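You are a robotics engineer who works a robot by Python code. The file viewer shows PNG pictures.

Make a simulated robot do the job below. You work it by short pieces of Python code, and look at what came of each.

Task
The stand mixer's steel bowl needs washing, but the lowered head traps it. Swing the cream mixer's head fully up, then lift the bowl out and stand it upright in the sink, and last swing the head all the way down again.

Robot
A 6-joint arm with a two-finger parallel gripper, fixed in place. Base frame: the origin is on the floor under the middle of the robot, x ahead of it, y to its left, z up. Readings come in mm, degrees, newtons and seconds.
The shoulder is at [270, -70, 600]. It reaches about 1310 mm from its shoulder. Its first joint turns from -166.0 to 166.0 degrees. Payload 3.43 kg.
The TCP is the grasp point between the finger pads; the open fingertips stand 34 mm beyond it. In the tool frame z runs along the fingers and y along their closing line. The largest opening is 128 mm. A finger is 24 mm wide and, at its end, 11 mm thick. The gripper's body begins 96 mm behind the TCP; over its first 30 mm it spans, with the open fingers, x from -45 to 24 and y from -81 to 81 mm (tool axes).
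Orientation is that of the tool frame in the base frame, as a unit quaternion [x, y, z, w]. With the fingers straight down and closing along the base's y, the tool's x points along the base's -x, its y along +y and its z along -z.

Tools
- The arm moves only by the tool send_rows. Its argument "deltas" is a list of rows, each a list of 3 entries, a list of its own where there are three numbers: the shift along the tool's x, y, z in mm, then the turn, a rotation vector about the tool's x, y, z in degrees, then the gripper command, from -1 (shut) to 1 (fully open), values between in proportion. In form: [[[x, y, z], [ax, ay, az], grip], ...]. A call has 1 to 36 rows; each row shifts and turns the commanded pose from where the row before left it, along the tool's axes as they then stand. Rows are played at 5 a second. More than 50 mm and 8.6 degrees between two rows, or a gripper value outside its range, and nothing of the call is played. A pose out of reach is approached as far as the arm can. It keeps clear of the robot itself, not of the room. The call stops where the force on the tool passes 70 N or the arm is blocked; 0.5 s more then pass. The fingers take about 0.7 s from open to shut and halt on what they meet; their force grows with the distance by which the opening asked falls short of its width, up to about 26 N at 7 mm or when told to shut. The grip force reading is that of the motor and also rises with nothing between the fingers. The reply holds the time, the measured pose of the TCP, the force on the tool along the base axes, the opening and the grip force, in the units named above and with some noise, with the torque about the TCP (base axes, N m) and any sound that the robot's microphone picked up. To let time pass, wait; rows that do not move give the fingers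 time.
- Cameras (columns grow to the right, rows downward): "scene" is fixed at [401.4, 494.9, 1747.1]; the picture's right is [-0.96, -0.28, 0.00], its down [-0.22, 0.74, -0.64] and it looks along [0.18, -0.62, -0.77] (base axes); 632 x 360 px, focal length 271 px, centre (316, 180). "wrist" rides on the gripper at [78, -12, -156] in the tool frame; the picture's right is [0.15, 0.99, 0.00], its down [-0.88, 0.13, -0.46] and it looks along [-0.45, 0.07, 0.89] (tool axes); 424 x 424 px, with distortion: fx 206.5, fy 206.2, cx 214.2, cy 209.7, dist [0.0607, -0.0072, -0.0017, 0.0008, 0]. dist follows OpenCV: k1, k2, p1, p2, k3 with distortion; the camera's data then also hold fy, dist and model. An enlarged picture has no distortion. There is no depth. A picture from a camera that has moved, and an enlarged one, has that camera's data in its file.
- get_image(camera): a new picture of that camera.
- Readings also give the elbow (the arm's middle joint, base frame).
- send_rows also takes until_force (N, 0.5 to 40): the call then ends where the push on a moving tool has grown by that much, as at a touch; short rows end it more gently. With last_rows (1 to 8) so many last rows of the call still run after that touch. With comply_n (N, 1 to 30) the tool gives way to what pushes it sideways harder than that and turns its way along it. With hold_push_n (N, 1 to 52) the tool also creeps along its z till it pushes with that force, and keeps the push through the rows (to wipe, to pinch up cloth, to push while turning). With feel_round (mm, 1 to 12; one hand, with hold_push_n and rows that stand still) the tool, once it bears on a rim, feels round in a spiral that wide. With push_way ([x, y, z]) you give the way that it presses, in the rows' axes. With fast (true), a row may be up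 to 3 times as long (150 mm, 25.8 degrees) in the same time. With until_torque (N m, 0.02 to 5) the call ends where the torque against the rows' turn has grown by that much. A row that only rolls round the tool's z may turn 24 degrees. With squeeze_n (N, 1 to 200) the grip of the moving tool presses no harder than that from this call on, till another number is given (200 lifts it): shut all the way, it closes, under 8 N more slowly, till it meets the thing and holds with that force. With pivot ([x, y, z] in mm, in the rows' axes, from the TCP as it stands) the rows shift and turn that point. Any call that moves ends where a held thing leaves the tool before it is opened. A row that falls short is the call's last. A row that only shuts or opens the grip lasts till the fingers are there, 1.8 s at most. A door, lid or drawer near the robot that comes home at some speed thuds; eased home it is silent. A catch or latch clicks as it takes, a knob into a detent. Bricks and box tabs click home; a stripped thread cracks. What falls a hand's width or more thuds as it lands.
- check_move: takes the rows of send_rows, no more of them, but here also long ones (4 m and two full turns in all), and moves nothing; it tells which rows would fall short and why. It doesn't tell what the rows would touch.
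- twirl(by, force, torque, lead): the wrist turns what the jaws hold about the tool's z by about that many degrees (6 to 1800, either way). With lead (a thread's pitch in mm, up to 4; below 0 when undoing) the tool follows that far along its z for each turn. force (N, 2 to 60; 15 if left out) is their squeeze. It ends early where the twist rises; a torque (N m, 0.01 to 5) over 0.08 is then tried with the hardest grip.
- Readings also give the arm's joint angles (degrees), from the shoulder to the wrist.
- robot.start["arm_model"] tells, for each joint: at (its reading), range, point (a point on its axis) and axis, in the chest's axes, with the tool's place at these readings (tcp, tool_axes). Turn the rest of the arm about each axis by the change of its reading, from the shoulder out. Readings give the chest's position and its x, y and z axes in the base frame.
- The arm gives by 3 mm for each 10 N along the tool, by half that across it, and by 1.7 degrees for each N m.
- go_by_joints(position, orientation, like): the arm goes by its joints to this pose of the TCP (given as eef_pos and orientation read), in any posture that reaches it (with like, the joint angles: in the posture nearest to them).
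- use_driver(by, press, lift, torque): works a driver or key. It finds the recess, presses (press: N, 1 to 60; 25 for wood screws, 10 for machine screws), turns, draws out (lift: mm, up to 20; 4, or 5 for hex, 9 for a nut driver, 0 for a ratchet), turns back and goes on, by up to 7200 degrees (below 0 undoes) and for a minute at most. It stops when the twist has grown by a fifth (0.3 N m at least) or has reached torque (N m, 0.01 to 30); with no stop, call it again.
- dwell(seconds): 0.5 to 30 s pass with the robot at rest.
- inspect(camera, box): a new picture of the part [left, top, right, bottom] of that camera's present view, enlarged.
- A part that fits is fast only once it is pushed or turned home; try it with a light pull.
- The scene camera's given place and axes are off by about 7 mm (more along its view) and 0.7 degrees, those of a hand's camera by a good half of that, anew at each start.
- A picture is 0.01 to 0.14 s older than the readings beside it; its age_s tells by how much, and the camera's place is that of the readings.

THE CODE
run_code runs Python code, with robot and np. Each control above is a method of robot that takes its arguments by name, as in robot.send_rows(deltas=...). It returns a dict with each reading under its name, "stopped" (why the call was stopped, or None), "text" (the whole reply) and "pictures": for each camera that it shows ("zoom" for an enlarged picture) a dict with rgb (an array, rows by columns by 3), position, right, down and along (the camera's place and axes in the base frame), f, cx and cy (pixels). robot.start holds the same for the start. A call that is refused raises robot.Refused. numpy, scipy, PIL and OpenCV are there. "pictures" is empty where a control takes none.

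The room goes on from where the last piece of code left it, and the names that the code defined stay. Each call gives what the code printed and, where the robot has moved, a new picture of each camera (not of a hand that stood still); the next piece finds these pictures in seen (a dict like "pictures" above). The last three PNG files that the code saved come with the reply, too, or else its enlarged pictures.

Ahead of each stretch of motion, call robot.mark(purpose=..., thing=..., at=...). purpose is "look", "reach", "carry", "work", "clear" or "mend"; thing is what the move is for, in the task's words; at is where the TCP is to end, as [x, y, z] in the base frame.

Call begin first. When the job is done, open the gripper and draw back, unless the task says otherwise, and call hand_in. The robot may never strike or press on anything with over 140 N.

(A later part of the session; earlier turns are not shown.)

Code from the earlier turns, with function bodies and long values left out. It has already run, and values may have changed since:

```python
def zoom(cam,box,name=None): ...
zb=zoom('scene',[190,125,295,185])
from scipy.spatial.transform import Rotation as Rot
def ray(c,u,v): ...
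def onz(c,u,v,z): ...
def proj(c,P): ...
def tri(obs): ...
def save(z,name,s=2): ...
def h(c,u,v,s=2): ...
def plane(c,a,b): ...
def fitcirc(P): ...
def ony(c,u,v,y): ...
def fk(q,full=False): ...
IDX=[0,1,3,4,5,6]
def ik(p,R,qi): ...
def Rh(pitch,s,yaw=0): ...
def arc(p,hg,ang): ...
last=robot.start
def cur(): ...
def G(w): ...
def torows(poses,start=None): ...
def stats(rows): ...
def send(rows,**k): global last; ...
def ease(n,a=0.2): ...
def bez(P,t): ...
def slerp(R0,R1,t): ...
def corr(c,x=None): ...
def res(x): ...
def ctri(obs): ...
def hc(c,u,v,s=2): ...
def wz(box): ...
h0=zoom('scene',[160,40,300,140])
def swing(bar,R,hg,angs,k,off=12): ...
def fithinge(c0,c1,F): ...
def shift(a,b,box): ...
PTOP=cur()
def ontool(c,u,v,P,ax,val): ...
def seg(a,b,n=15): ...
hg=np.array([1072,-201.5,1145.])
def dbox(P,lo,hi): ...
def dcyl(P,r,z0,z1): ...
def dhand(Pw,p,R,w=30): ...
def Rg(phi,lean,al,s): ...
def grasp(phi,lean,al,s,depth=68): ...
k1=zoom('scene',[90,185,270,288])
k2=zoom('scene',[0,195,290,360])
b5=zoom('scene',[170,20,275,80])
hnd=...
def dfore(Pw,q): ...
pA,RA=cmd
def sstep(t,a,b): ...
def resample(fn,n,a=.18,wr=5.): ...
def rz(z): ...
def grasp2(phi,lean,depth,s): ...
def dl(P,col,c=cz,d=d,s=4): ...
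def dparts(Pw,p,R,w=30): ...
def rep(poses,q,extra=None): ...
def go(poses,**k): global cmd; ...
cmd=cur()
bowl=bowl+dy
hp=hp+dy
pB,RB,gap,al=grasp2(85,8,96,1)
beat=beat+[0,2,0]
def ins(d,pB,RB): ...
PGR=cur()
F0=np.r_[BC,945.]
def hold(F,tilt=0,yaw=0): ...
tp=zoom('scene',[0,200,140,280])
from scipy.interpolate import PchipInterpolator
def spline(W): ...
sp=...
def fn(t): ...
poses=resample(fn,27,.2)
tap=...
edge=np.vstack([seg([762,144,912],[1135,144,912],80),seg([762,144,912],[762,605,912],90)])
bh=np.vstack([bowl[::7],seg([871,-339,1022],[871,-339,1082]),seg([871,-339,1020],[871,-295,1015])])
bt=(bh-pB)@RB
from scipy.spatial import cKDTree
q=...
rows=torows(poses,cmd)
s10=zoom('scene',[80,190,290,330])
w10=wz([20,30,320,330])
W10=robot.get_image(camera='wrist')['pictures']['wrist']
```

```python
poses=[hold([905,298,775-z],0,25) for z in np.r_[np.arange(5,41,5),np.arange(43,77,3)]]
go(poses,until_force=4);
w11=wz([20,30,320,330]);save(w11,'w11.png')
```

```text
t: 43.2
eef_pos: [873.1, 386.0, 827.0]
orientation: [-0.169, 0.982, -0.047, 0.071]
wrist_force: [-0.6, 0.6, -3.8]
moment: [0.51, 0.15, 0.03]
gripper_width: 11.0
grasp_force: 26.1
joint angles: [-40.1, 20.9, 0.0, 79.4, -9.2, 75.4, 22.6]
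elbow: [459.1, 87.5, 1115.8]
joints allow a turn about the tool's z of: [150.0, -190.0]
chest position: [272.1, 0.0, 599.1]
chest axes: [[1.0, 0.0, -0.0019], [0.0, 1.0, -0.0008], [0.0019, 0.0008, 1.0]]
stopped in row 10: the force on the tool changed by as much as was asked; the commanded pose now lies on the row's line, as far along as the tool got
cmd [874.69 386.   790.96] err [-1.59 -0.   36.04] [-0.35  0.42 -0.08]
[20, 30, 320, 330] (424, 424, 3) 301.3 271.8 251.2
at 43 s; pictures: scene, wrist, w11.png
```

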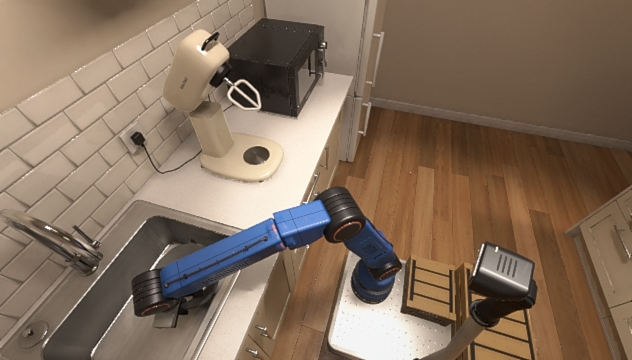

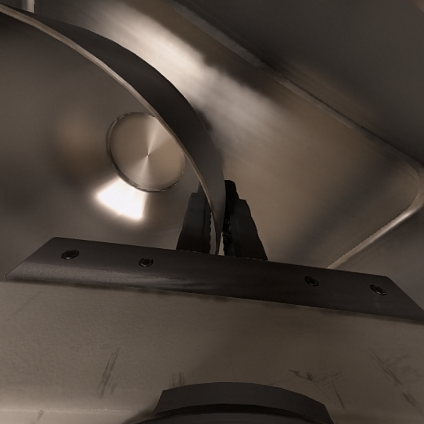

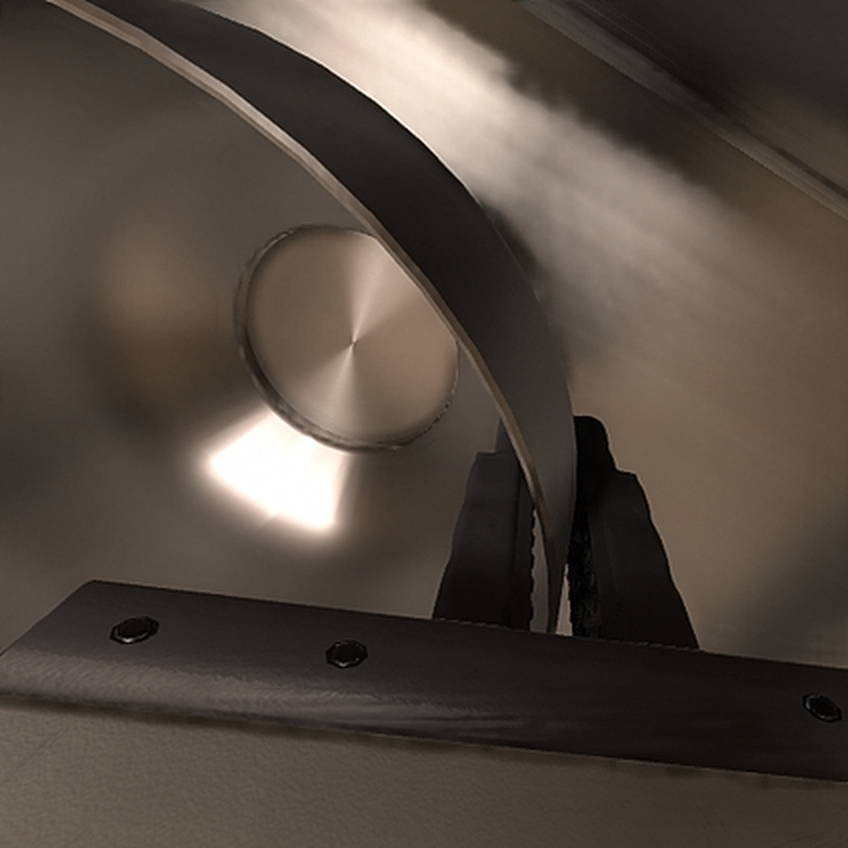

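```python
W11=seen['wrist'];W11['tool']=cur()
n2,e2=plane(corr(k1),(700,421),(990,512));o,d=ray(*hc(W10,113,25));print('floor edge',o+d*(e2-n2@o)/(n2@d))
for z in(725,737,750): print(z,'left edge',onz(*hc(W10,700,452),z),onz(*hc(k2,405,715),z),'front',onz(*hc(W10,600,197),z))
pS,RS=cur();Q=RS@PGR[1].T;print('bowl turn',Rot.from_matrix(Q).as_rotvec(degrees=True),Q[:,2])
bowlS=pS+(bowl-PGR[0])@Q.T
def insS(d):
    Xr=pS-RS[:,2]*64
    u=min(1,d/100);R=RS@Rot.from_euler('x',-4*u,degrees=True).as_matrix()
    return Xr+R[:,2]*(64-d),R
print([round(dparts(bowlS,*insS(d),36).min()) for d in range(0,130,12)])
print('top pose',PTOP[0],pA,RA)
```

```text
floor edge [838.59 157.61 730.37]
725 left edge [884.16 607.26 725.  ] [1114.6   582.21  725.  ] front [780.92 427.   725.  ]
737 left edge [880.03 596.91 737.  ] [1106.18  581.09  737.  ] front [781.11 424.2  737.  ]
750 left edge [875.56 585.7  750.  ] [1097.06  579.87  750.  ] front [781.32 421.16 750.  ]
bowl turn [ 0.01  0.35 25.27] [0.01 0.   1.  ]
[11, 11, 11, 11, 11, 11, 11, 11, 11, 14, 22]
top pose [ 907.9 -200.9 1414.9] [ 902.38 -200.87 1417.26] [[ 0.01  0.39  0.92]
 [ 1.   -0.01 -0.  ]
 [ 0.01  0.92 -0.39]]
at 43 s; pictures: none, as the robot has not moved
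```

```python
robot.mark(purpose='clear',thing='steel bowl',at=[float(x) for x in pS-RS[:,2]*120])
go([(pS-[0,0,1.2],RS,-1),(pS-[0,0,1.2],RS,G(36))]);
w12=wz([20,30,320,330]);save(w12,'w12.png')
RH=Rh(23,1);barT=np.array([920.,-200,1409.5]);pH=barT-RH[:,2]*13;pre=pH-RH[:,2]*48
p1=cmd[0]-RS[:,2]*105
CP2=[p1,p1-RS[:,2]*130,np.array([760,60,1330]),pre-RH[:,2]*90,pre]
def fn(t):
    if t<.2: return cmd[0]+(p1-cmd[0])*t/.2,RS,G(36)
    u=(t-.2)/.8;return bez(CP2,u),slerp(RS,RH,sstep(u,.08,.85)),G(36-4*u)
poses=resample(fn,31,.2)
q=np.array(last['joint angles'])
for p,R,g in poses:
    q,e=ik(p,R,q);print(p.round(),q[IDX].round(),e,[round(dparts(X,p,R,36).min()) for X in(bowlS,tap,beat,hp,hnd)])
rows=torows(poses,cmd);print(stats(rows));print(robot.check_move(deltas=rows)['text'])
```

```text
t: 44.1
eef_pos: [873.0, 386.2, 824.2]
orientation: [-0.169, 0.982, -0.047, 0.071]
wrist_force: [0.2, 0.6, 1.4]
moment: [0.02, 0.01, 0.0]
gripper_width: 36.1
grasp_force: 0.0
joint angles: [-40.0, 20.9, 0.0, 79.5, -9.2, 75.3, 22.6]
elbow: [459.1, 87.5, 1115.8]
joints allow a turn about the tool's z of: [150.0, -190.0]
chest position: [272.1, -0.1, 599.1]
chest axes: [[1.0, 0.0, -0.0018], [0.0, 1.0, -0.0007], [0.0018, 0.0007, 1.0]]
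cmd [873.1 386.  825.8] err [-0.1  0.2 -1.6] [0. 0. 0.]
[20, 30, 320, 330] (424, 424, 3) 301.3 271.8 251.2
[873. 386. 830.] [-40.  21.  79.  -9.  76.  22.] 0.0 [11, 87, 509, 532, 598]
[871. 387. 841.] [-40.  21.  78.  -9.  77.  22.] 0.0 [11, 87, 507, 530, 594]
[868. 388. 859.] [-40.  21.  76.  -9.  79.  22.] 0.0 [11, 90, 505, 528, 588]
[864. 390. 885.] [-41.  21.  73.  -9.  82.  22.] 0.0 [11, 94, 503, 525, 581]
[858. 392. 919.] [-41.  20.  70.  -9.  86.  22.] 0.0 [11, 86, 502, 522, 573]
[852. 389. 959.] [-41.  20.  65.  -9.  91.  21.] 0.0 [37, 87, 490, 511, 560]
[844. 372. 998.] [-40.  18.  63.  -8.  92.  23.] 0.0 [70, 98, 463, 486, 532]
[ 837.  351. 1030.] [-39.  16.  63.  -7.  92.  25.] 0.0 [102, 115, 435, 456, 499]
[ 831.  328. 1059.] [-38.  13.  64.  -7.  91.  28.] 0.0 [132, 129, 407, 422, 464]
[ 826.  304. 1087.] [-36.  10.  65.  -6.  90.  31.] 0.0 [158, 140, 379, 388, 429]
[ 821.  278. 1114.] [-34.   8.  65.  -5.  89.  34.] 0.0 [183, 148, 349, 357, 397]
[ 816.  252. 1139.] [-32.   5.  66.  -4.  87.  36.] 0.0 [207, 163, 322, 329, 369]
[ 812.  226. 1164.] [-30.   3.  66.  -3.  86.  39.] 0.0 [233, 180, 296, 306, 345]
[ 808.  199. 1188.] [-27.   1.  66.  -2.  84.  42.] 0.0 [259, 201, 272, 281, 326]
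[ 805.  171. 1211.] [-25.  -1.  66.  -1.  83.  44.] 0.0 [285, 222, 252, 259, 307]
[ 802.  144. 1233.] [-22.  -3.  66.   1.  81.  47.] 0.0 [312, 247, 235, 238, 287]
[ 799.  116. 1255.] [-18.  -5.  66.   2.  80.  49.] 0.0 [340, 272, 223, 218, 270]
[ 797.   88. 1276.] [-15.  -6.  65.   4.  78.  51.] 0.0 [367, 298, 214, 203, 252]
[ 796.   59. 1297.] [-11.  -7.  65.   5.  77.  54.] 0.0 [395, 326, 191, 192, 238]
[ 795.   31. 1317.] [-8. -8. 64.  7. 75. 56.] 0.0 [424, 355, 170, 183, 224]
[ 795.    2. 1336.] [-4. -8. 63.  9. 74. 58.] 0.0 [452, 387, 151, 154, 209]
[ 796.  -27. 1355.] [ 0. -8. 62. 11. 73. 61.] 0.0 [481, 419, 137, 126, 175]
[ 798.  -56. 1373.] [ 4. -8. 61. 13. 71. 64.] 0.0 [510, 452, 127, 101, 141]
[ 801.  -86. 1391.] [ 8. -8. 59. 14. 70. 67.] 0.0 [539, 486, 123, 81, 110]
[ 806. -116. 1407.] [12. -7. 57. 16. 68. 70.] 0.0 [567, 520, 125, 70, 85]
[ 813. -143. 1421.] [15. -6. 55. 17. 67. 73.] 0.0 [593, 548, 132, 69, 71]
[ 822. -165. 1431.] [17. -5. 53. 17. 66. 76.] 0.0 [612, 567, 132, 66, 66]
[ 835. -186. 1437.] [19. -2. 50. 19. 68. 75.] 0.0 [629, 583, 129, 60, 58]
[ 850. -197. 1438.] [20. -0. 48. 20. 68. 74.] 0.0 [635, 585, 122, 51, 46]
[ 860. -200. 1435.] [20.  1. 47. 20. 68. 74.] 0.0 [634, 581, 116, 42, 37]
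[ 864. -200. 1433.] [20.  1. 47. 20. 67. 74.] 0.0 [633, 580, 113, 39, 34]
(31, np.float64(42.534773656386136), np.float64(6.335978140745121))
every row is in reach
at 44 s; pictures: scene, wrist, w12.png
```

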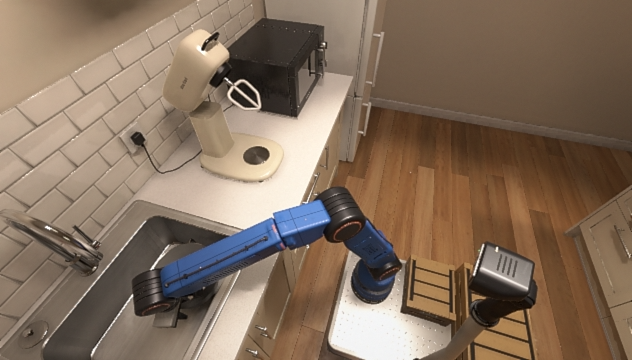

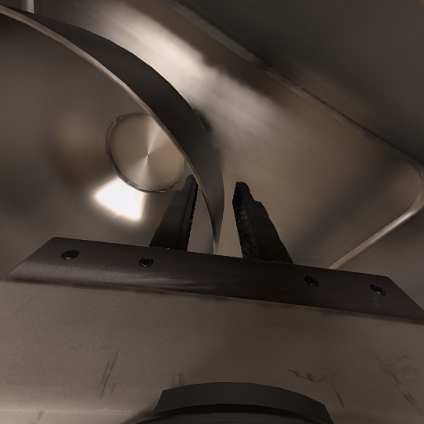

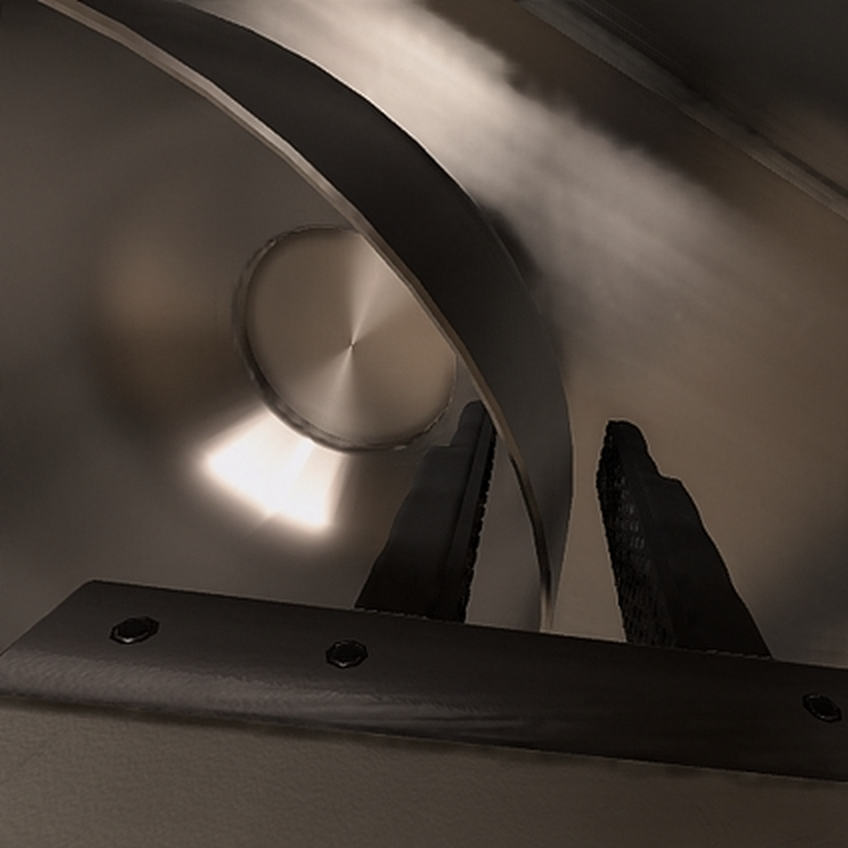

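```python
robot.mark(purpose='reach',thing="handle of the mixer's head",at=[float(x) for x in pH])
go(poses);
b6=zoom('scene',[170,20,275,80]);print('logo',shift(b5,b6,(80,320,170,360)),'beater',shift(b5,b6,(350,310,560,360)));save(b6,'b6.png')
s13=zoom('scene',[80,190,290,330]);save(s13,'s13.png')
w13=wz([150,110,290,250]);save(w13,'w13.png')
```

```text
t: 51.4
eef_pos: [861.8, -202.5, 1432.4]
orientation: [0.589, 0.59, 0.391, 0.39]
wrist_force: [1.2, 0.0, -0.5]
moment: [0.01, 0.01, 0.01]
gripper_width: 33.1
grasp_force: 0.1
joint angles: [20.0, 0.3, 0.0, 47.7, 20.1, 67.3, 73.8]
elbow: [314.2, -86.8, 1171.4]
joints allow a turn about the tool's z of: [90.0, -240.0]
chest position: [270.4, 0.8, 599.2]
chest axes: [[1.0, 0.0, -0.0014], [0.0, 1.0, 0.0009], [0.0014, -0.0009, 1.0]]
cmd [ 863.85 -200.   1433.33] err [-2.05 -2.5  -0.93] [ 0.02 -0.04  0.11]
[170, 20, 275, 80] (360, 632, 3) 1623.9 877.0 960.0
logo (array([0.06, 0.03], dtype=float32), 0.993) beater (array([0.09, 0.  ], dtype=float32), 0.996)
[80, 190, 290, 330] (360, 632, 3) 696.0 652.9 -25.7
[150, 110, 290, 250] (424, 424, 3) 630.8 194.7 300.5
at 51 s; pictures: scene, wrist, b6.png, s13.png, w13.png
```

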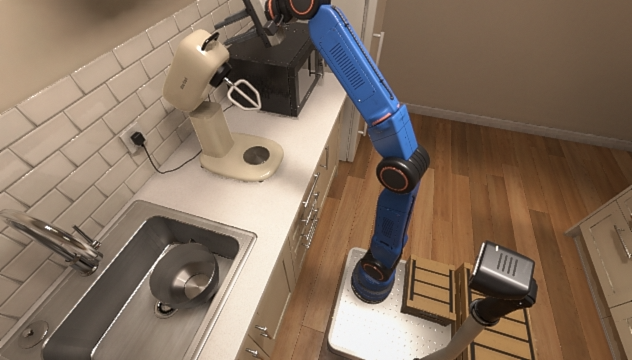

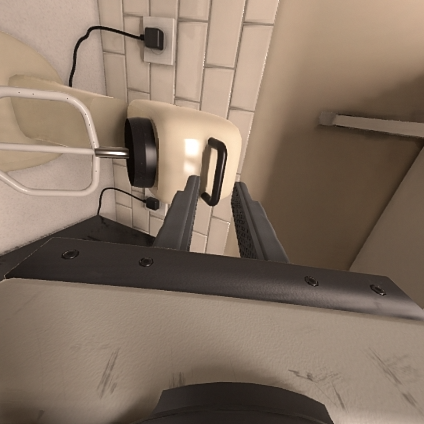

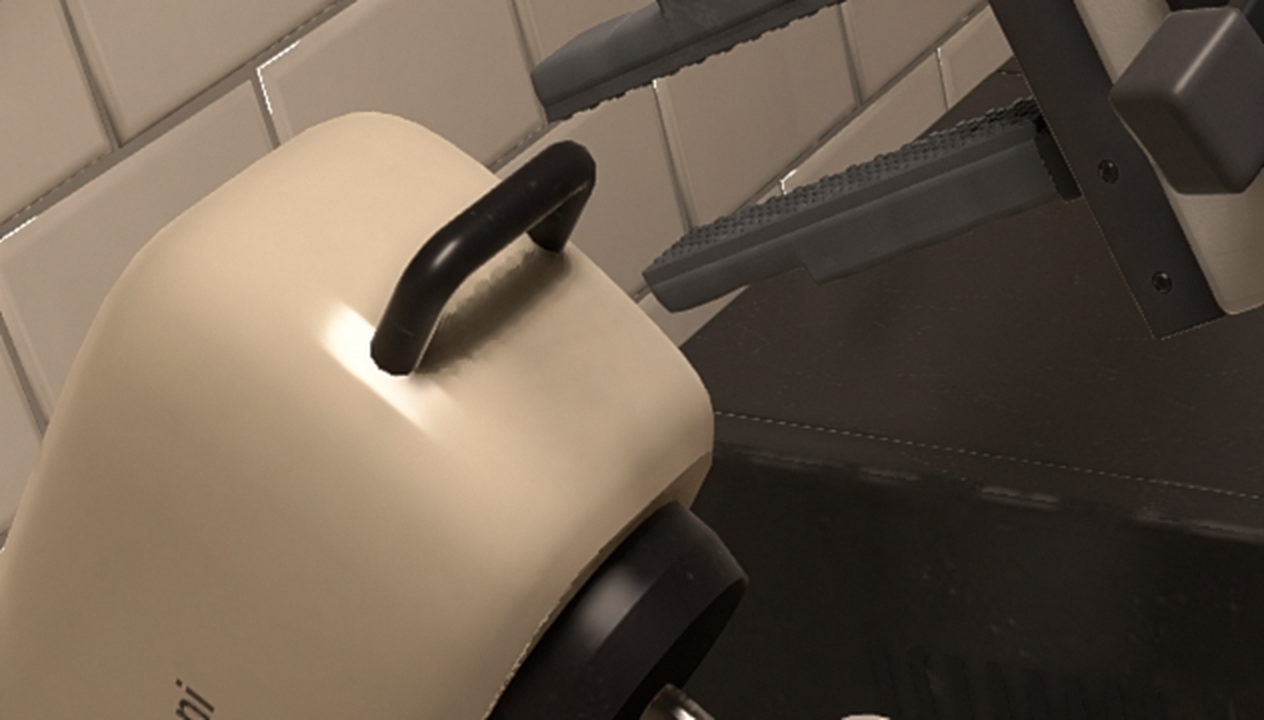

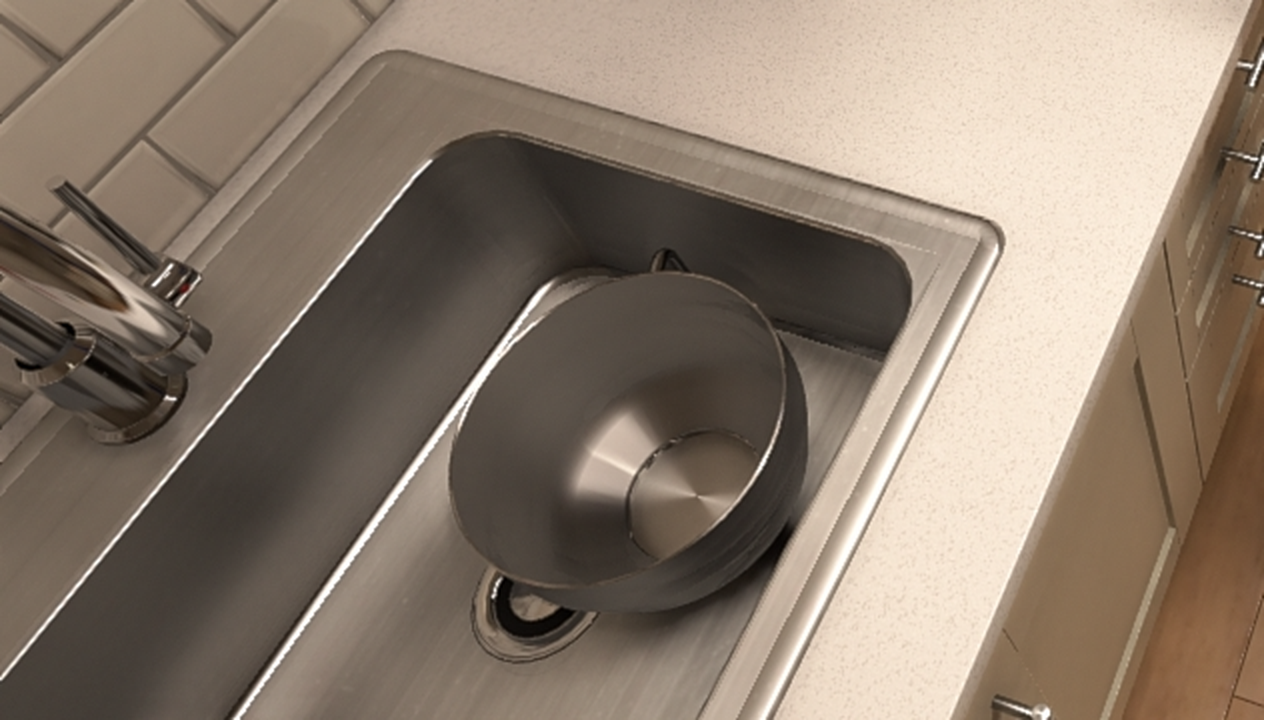

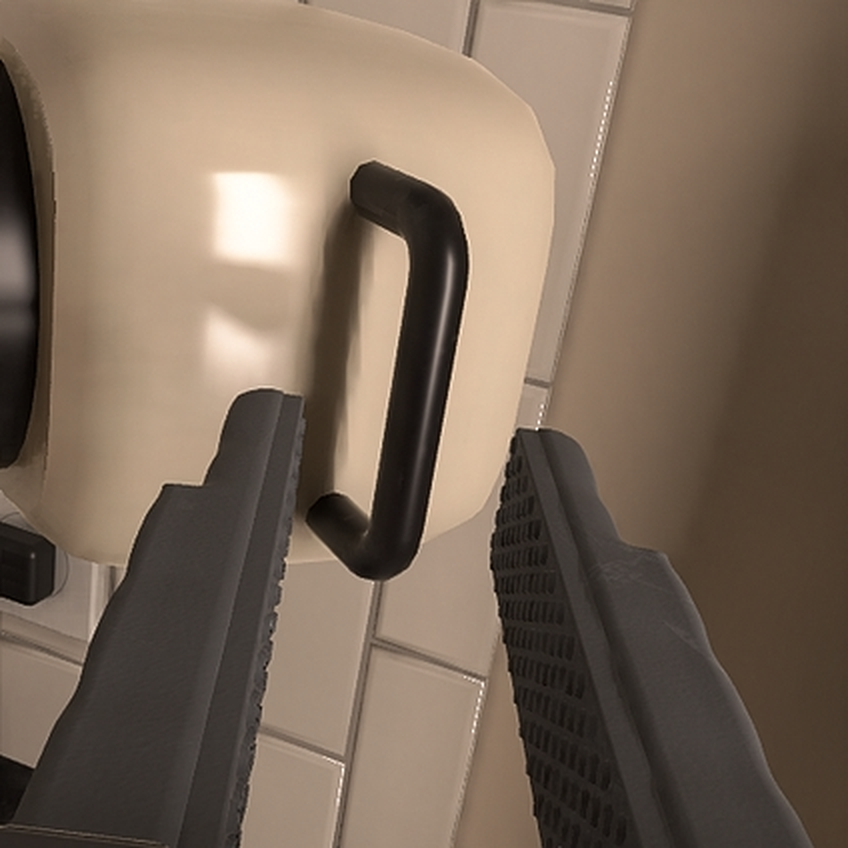

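```python
n1,e1=plane(corr(w13),(434,300),(401,510));n2,e2=plane(corr(b6),(460,243),(550,180))
print('bar',np.linalg.solve(np.array([n1,n2,[0,1,0]]),[e1,e2,-201]))
p0=cmd[0];pH=barT-RH[:,2]*14+np.array([0,1,.5])
robot.mark(purpose='reach',thing="handle of the mixer's head",at=[float(x) for x in pH])
go([(p0+(pH-p0)*t,RH,G(32-6*t)) for t in ease(5,.4)]+[(pH,RH,-1)])
bT=pH+RH[:,2]*14
def dn(a):
    t=a/50.2;b=arc(bT,hg,-a)+t*(np.array([773,-200.5,1198.3])-arc(bT,hg,-50.2));R=Rh(23-8*t,1)
    return b-R[:,2]*14,R,-1
if 8<last['gripper_width']<13 and np.linalg.norm(last['wrist_force'])<12:
    robot.mark(purpose='work',thing="mixer's head (swing all the way down)",at=[float(x) for x in dn(50.2)[0]])
    go([dn(45*t) for t in ease(18,.25)])
h5=zoom('scene',[160,40,300,140]);save(h5,'h5.png')
```

```text
bar [ 931.34 -201.   1404.48]
t: 53.5
eef_pos: [903.3, -199.9, 1414.3]
orientation: [0.588, 0.586, 0.398, 0.391]
wrist_force: [0.1, 1.1, 2.9]
moment: [0.23, -0.13, -0.06]
gripper_width: 11.0
grasp_force: 25.8
joint angles: [18.1, 2.6, 0.0, 48.3, 19.0, 63.8, 74.8]
elbow: [341.5, -91.6, 1172.7]
joints allow a turn about the tool's z of: [90.0, -240.0]
chest position: [270.3, 0.9, 599.2]
chest axes: [[1.0, 0.0, -0.0014], [0.0, 1.0, 0.0009], [0.0014, -0.0009, 1.0]]
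cmd [ 907.11 -199.   1415.47] err [-3.81 -0.9  -1.17] [ 0.56 -0.81  0.18]
t: 57.4
eef_pos: [762.2, -200.1, 1228.0]
orientation: [0.563, 0.564, 0.427, 0.428]
wrist_force: [-2.4, 1.4, 1.2]
moment: [-0.25, -0.13, -0.01]
gripper_width: 11.0
grasp_force: 25.6
joint angles: [27.5, -23.2, 0.0, 100.2, 44.6, 39.5, 44.5]
elbow: [106.1, 13.8, 1142.6]
joints allow a turn about the tool's z of: [120.0, -210.0]
chest position: [270.0, 1.1, 599.4]
chest axes: [[1.0, 0.0, -0.0009], [0.0, 1.0, 0.0005], [0.0009, -0.0005, 1.0]]
cmd [ 765.36 -200.34 1229.13] err [-3.16  0.24 -1.13] [-0.11 -0.2   0.02]
[160, 40, 300, 140] (360, 632, 3) 974.4 625.6 504.0
at 57 s; pictures: scene, wrist, h5.png
```

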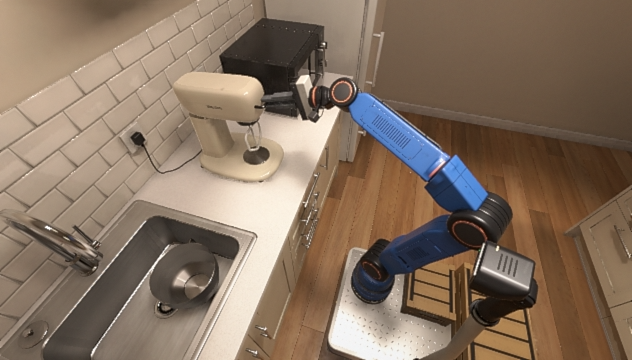

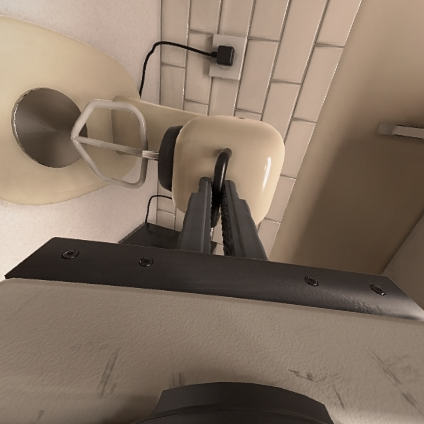

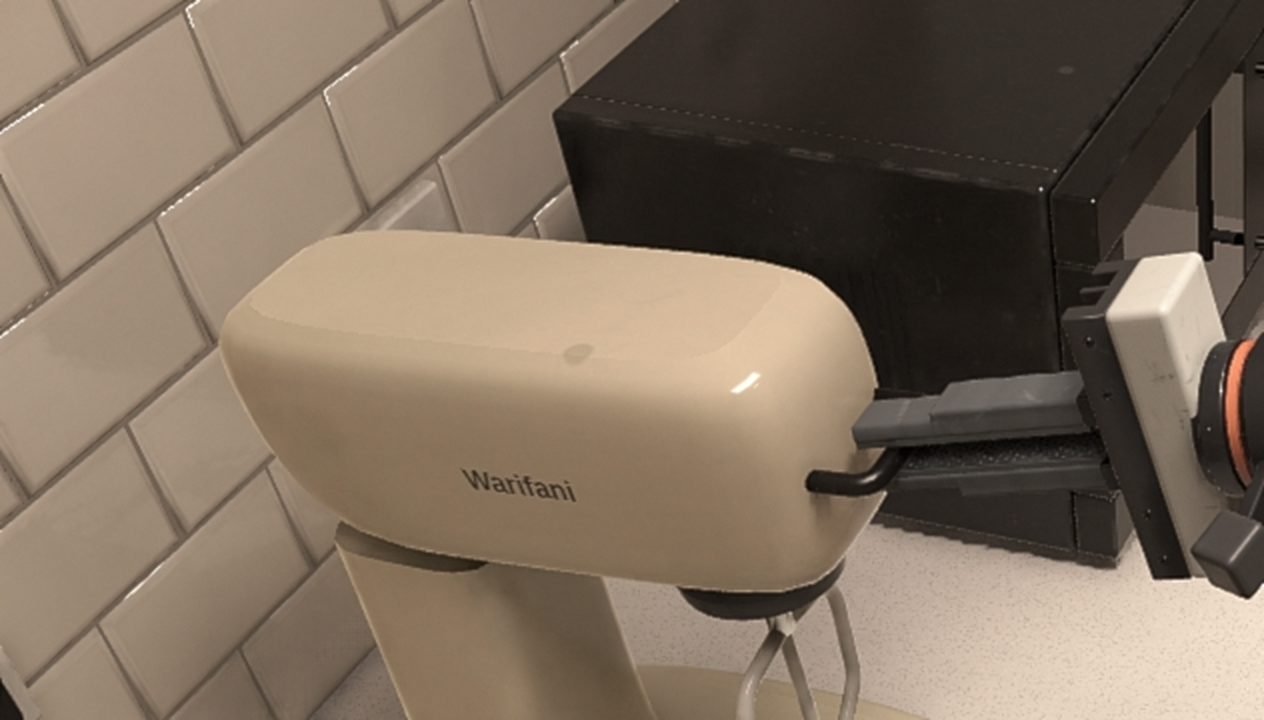

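```python
go([dn(a) for a in (45.9,46.8,47.7,48.5,49.2,49.8,50.3,50.8,51.3,51.8)],until_force=11);
h6=zoom('scene',[160,40,300,140]);save(h6,'h6.png')
print('logo',shift(h0,h6,(230,235,310,275)),'root',shift(h0,h6,(395,245,430,280)),'top',shift(h0,h6,(350,135,445,195)))
```

```text
t: 59.6
eef_pos: [756.3, -201.3, 1203.6]
orientation: [0.556, 0.561, 0.434, 0.435]
wrist_force: [0.0, -0.5, 0.4]
moment: [-0.06, -0.1, 0.0]
gripper_width: 11.0
grasp_force: 26.0
joint angles: [28.3, -24.6, 0.0, 104.8, 50.0, 37.2, 38.5]
elbow: [97.5, 24.0, 1140.2]
joints allow a turn about the tool's z of: [130.0, -210.0]
chest position: [270.2, 1.0, 599.3]
chest axes: [[1.0, 0.0, -0.0011], [0.0, 1.0, 0.0006], [0.0011, -0.0006, 1.0]]
heard: click
stopped in row 9: the force on the tool changed by as much as was asked; the commanded pose now lies on the row's line, as far along as the tool got
cmd [ 758.16 -200.55 1193.46] err [-1.86 -0.75 10.14] [-0.31 -0.51  0.27]
[160, 40, 300, 140] (360, 632, 3) 974.4 625.6 504.0
logo (array([-0.02, -0.03], dtype=float32), 0.993) root (array([-0.08,  0.  ], dtype=float32), 0.997) top (array([-0.01, -0.  ], dtype=float32), 1.0)
at 60 s; pictures: scene, wrist, h6.png
```

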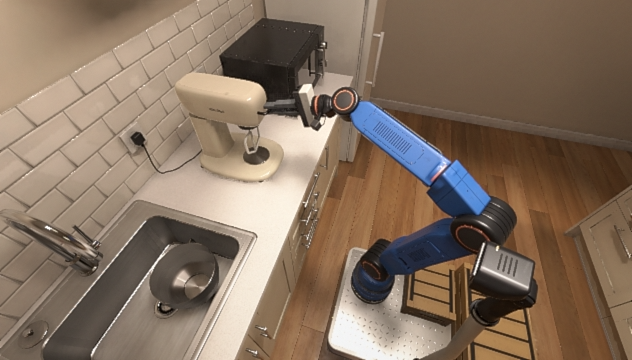

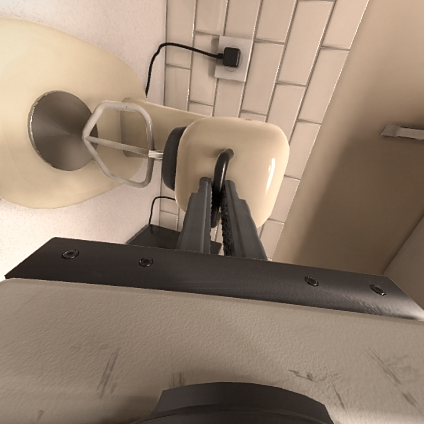

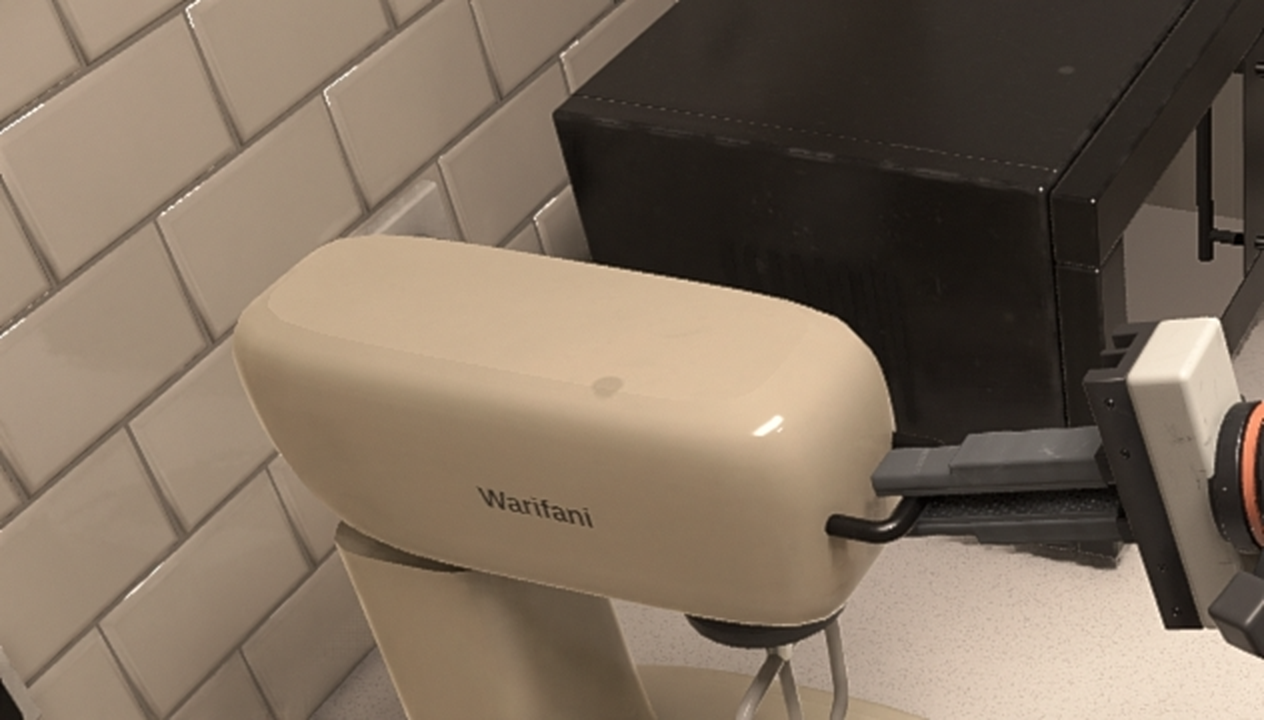

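```python
p,R=cmd;pe=p-R[:,2]*125
robot.mark(purpose='clear',thing="handle of the mixer's head",at=[float(x) for x in pe])
go([(p,R,G(40))]+[(p+(pe-p)*t,R,G(40+88*t)) for t in ease(7,.35)]);
h7=zoom('scene',[160,40,300,140])
print('logo',shift(h0,h7,(230,235,310,275)),'top',shift(h0,h7,(350,135,445,195)))
zb7=zoom('scene',[190,125,295,185]);print('base',shift(zb,zb7,(380,290,520,358)),shift(zb,zb7,(40,200,140,290)))
s14=zoom('scene',[80,190,290,330]);print('bowl',shift(s13,s14,(215,115,410,315)))
print('rim',fitcirc([onz(*hc(s14,*q),892) for q in[(670,272),(755,305),(785,390),(752,490),(670,560),(560,586),(475,550),(450,470),(485,375),(570,298)]]),'bottom centre',onz(*hc(s14,697,496),750))
fin=zoom('scene',[0,50,420,340]);save(fin,'fin.png')
```

```text
t: 62.3
eef_pos: [651.8, -199.3, 1229.2]
orientation: [0.56, 0.558, 0.435, 0.431]
wrist_force: [-0.1, -0.4, 0.2]
moment: [0.01, -0.01, -0.01]
gripper_width: 124.1
grasp_force: 0.0
joint angles: [43.7, -31.8, 0.0, 105.0, 56.6, 53.4, 34.6]
elbow: [78.2, 112.4, 1110.3]
out of reach, approached as far as the arm can: row 7 (row 7: the arm would meet the robot's body; short by 9.0 mm and 0.0 degrees)
joints allow a turn about the tool's z of: [130.0, -200.0]
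chest position: [270.1, 1.2, 599.3]
chest axes: [[1.0, 0.0, -0.001], [0.0, 1.0, 0.0004], [0.001, -0.0004, 1.0]]
cmd [ 635.14 -201.7  1234.34] err [16.66  2.4  -5.14] [ 0.67  0.24 -0.2 ]
[160, 40, 300, 140] (360, 632, 3) 974.4 625.6 504.0
logo (array([-0.03, -0.06], dtype=float32), 0.994) top (array([-0.01,  0.  ], dtype=float32), 1.0)
[190, 125, 295, 185] (360, 632, 3) 1623.9 757.0 330.0
base (array([ 0.01, -0.02], dtype=float32), 0.999) (array([ 0.01, -0.01], dtype=float32), 1.0)
[80, 190, 290, 330] (360, 632, 3) 696.0 652.9 -25.7
bowl (array([-0.03,  0.  ], dtype=float32), 1.0)
rim (array([907.82, 294.12]), np.float64(99.8), np.float64(1.01)) bottom centre [909.43 294.51 750.  ]
[0, 50, 420, 340] (360, 632, 3) 336.0 392.3 161.4
at 62 s; pictures: scene, wrist, fin.png
```

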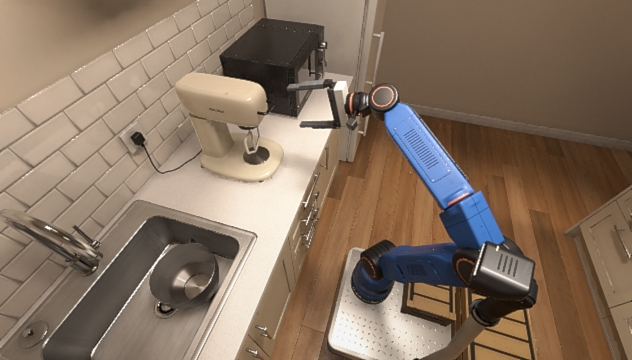

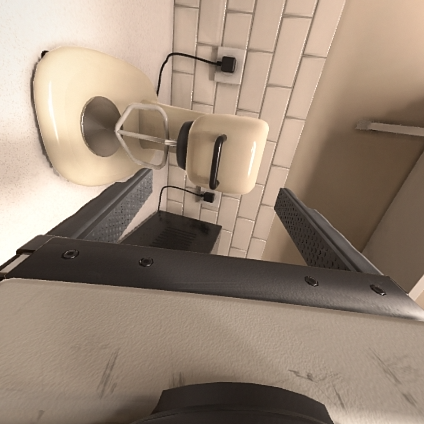

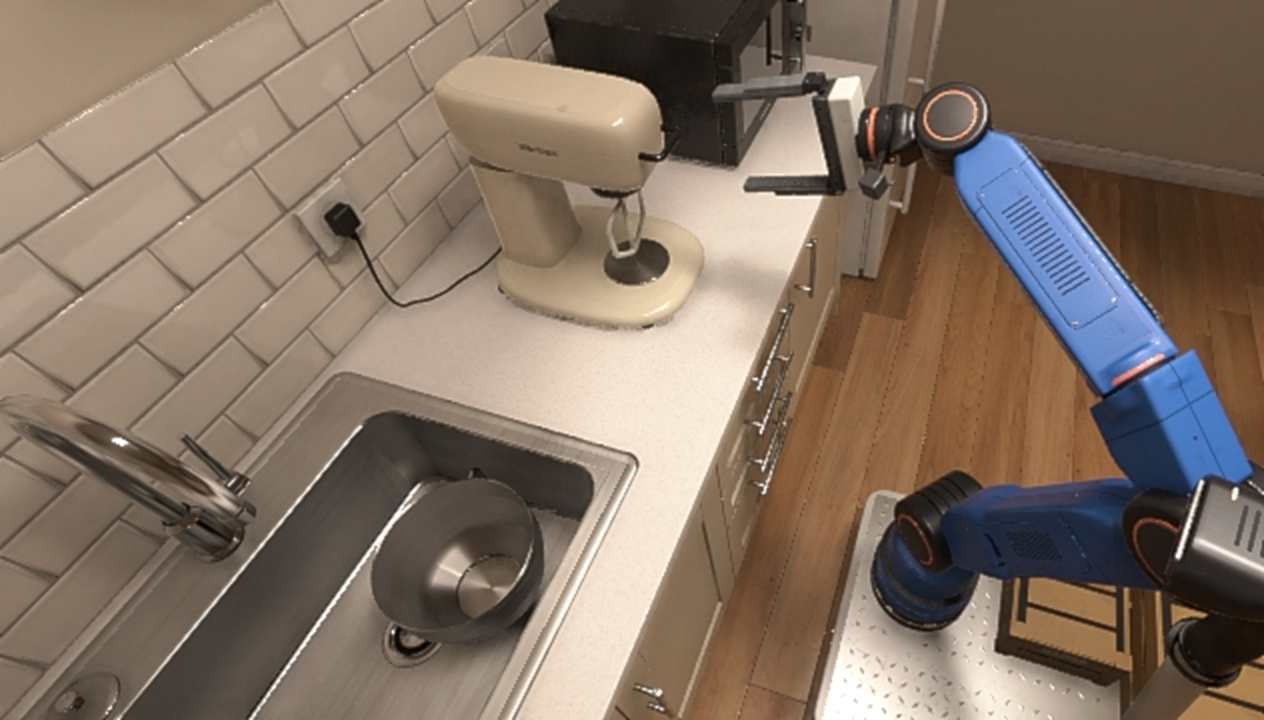

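Request:
hand_in()

```text
Handed in.
```

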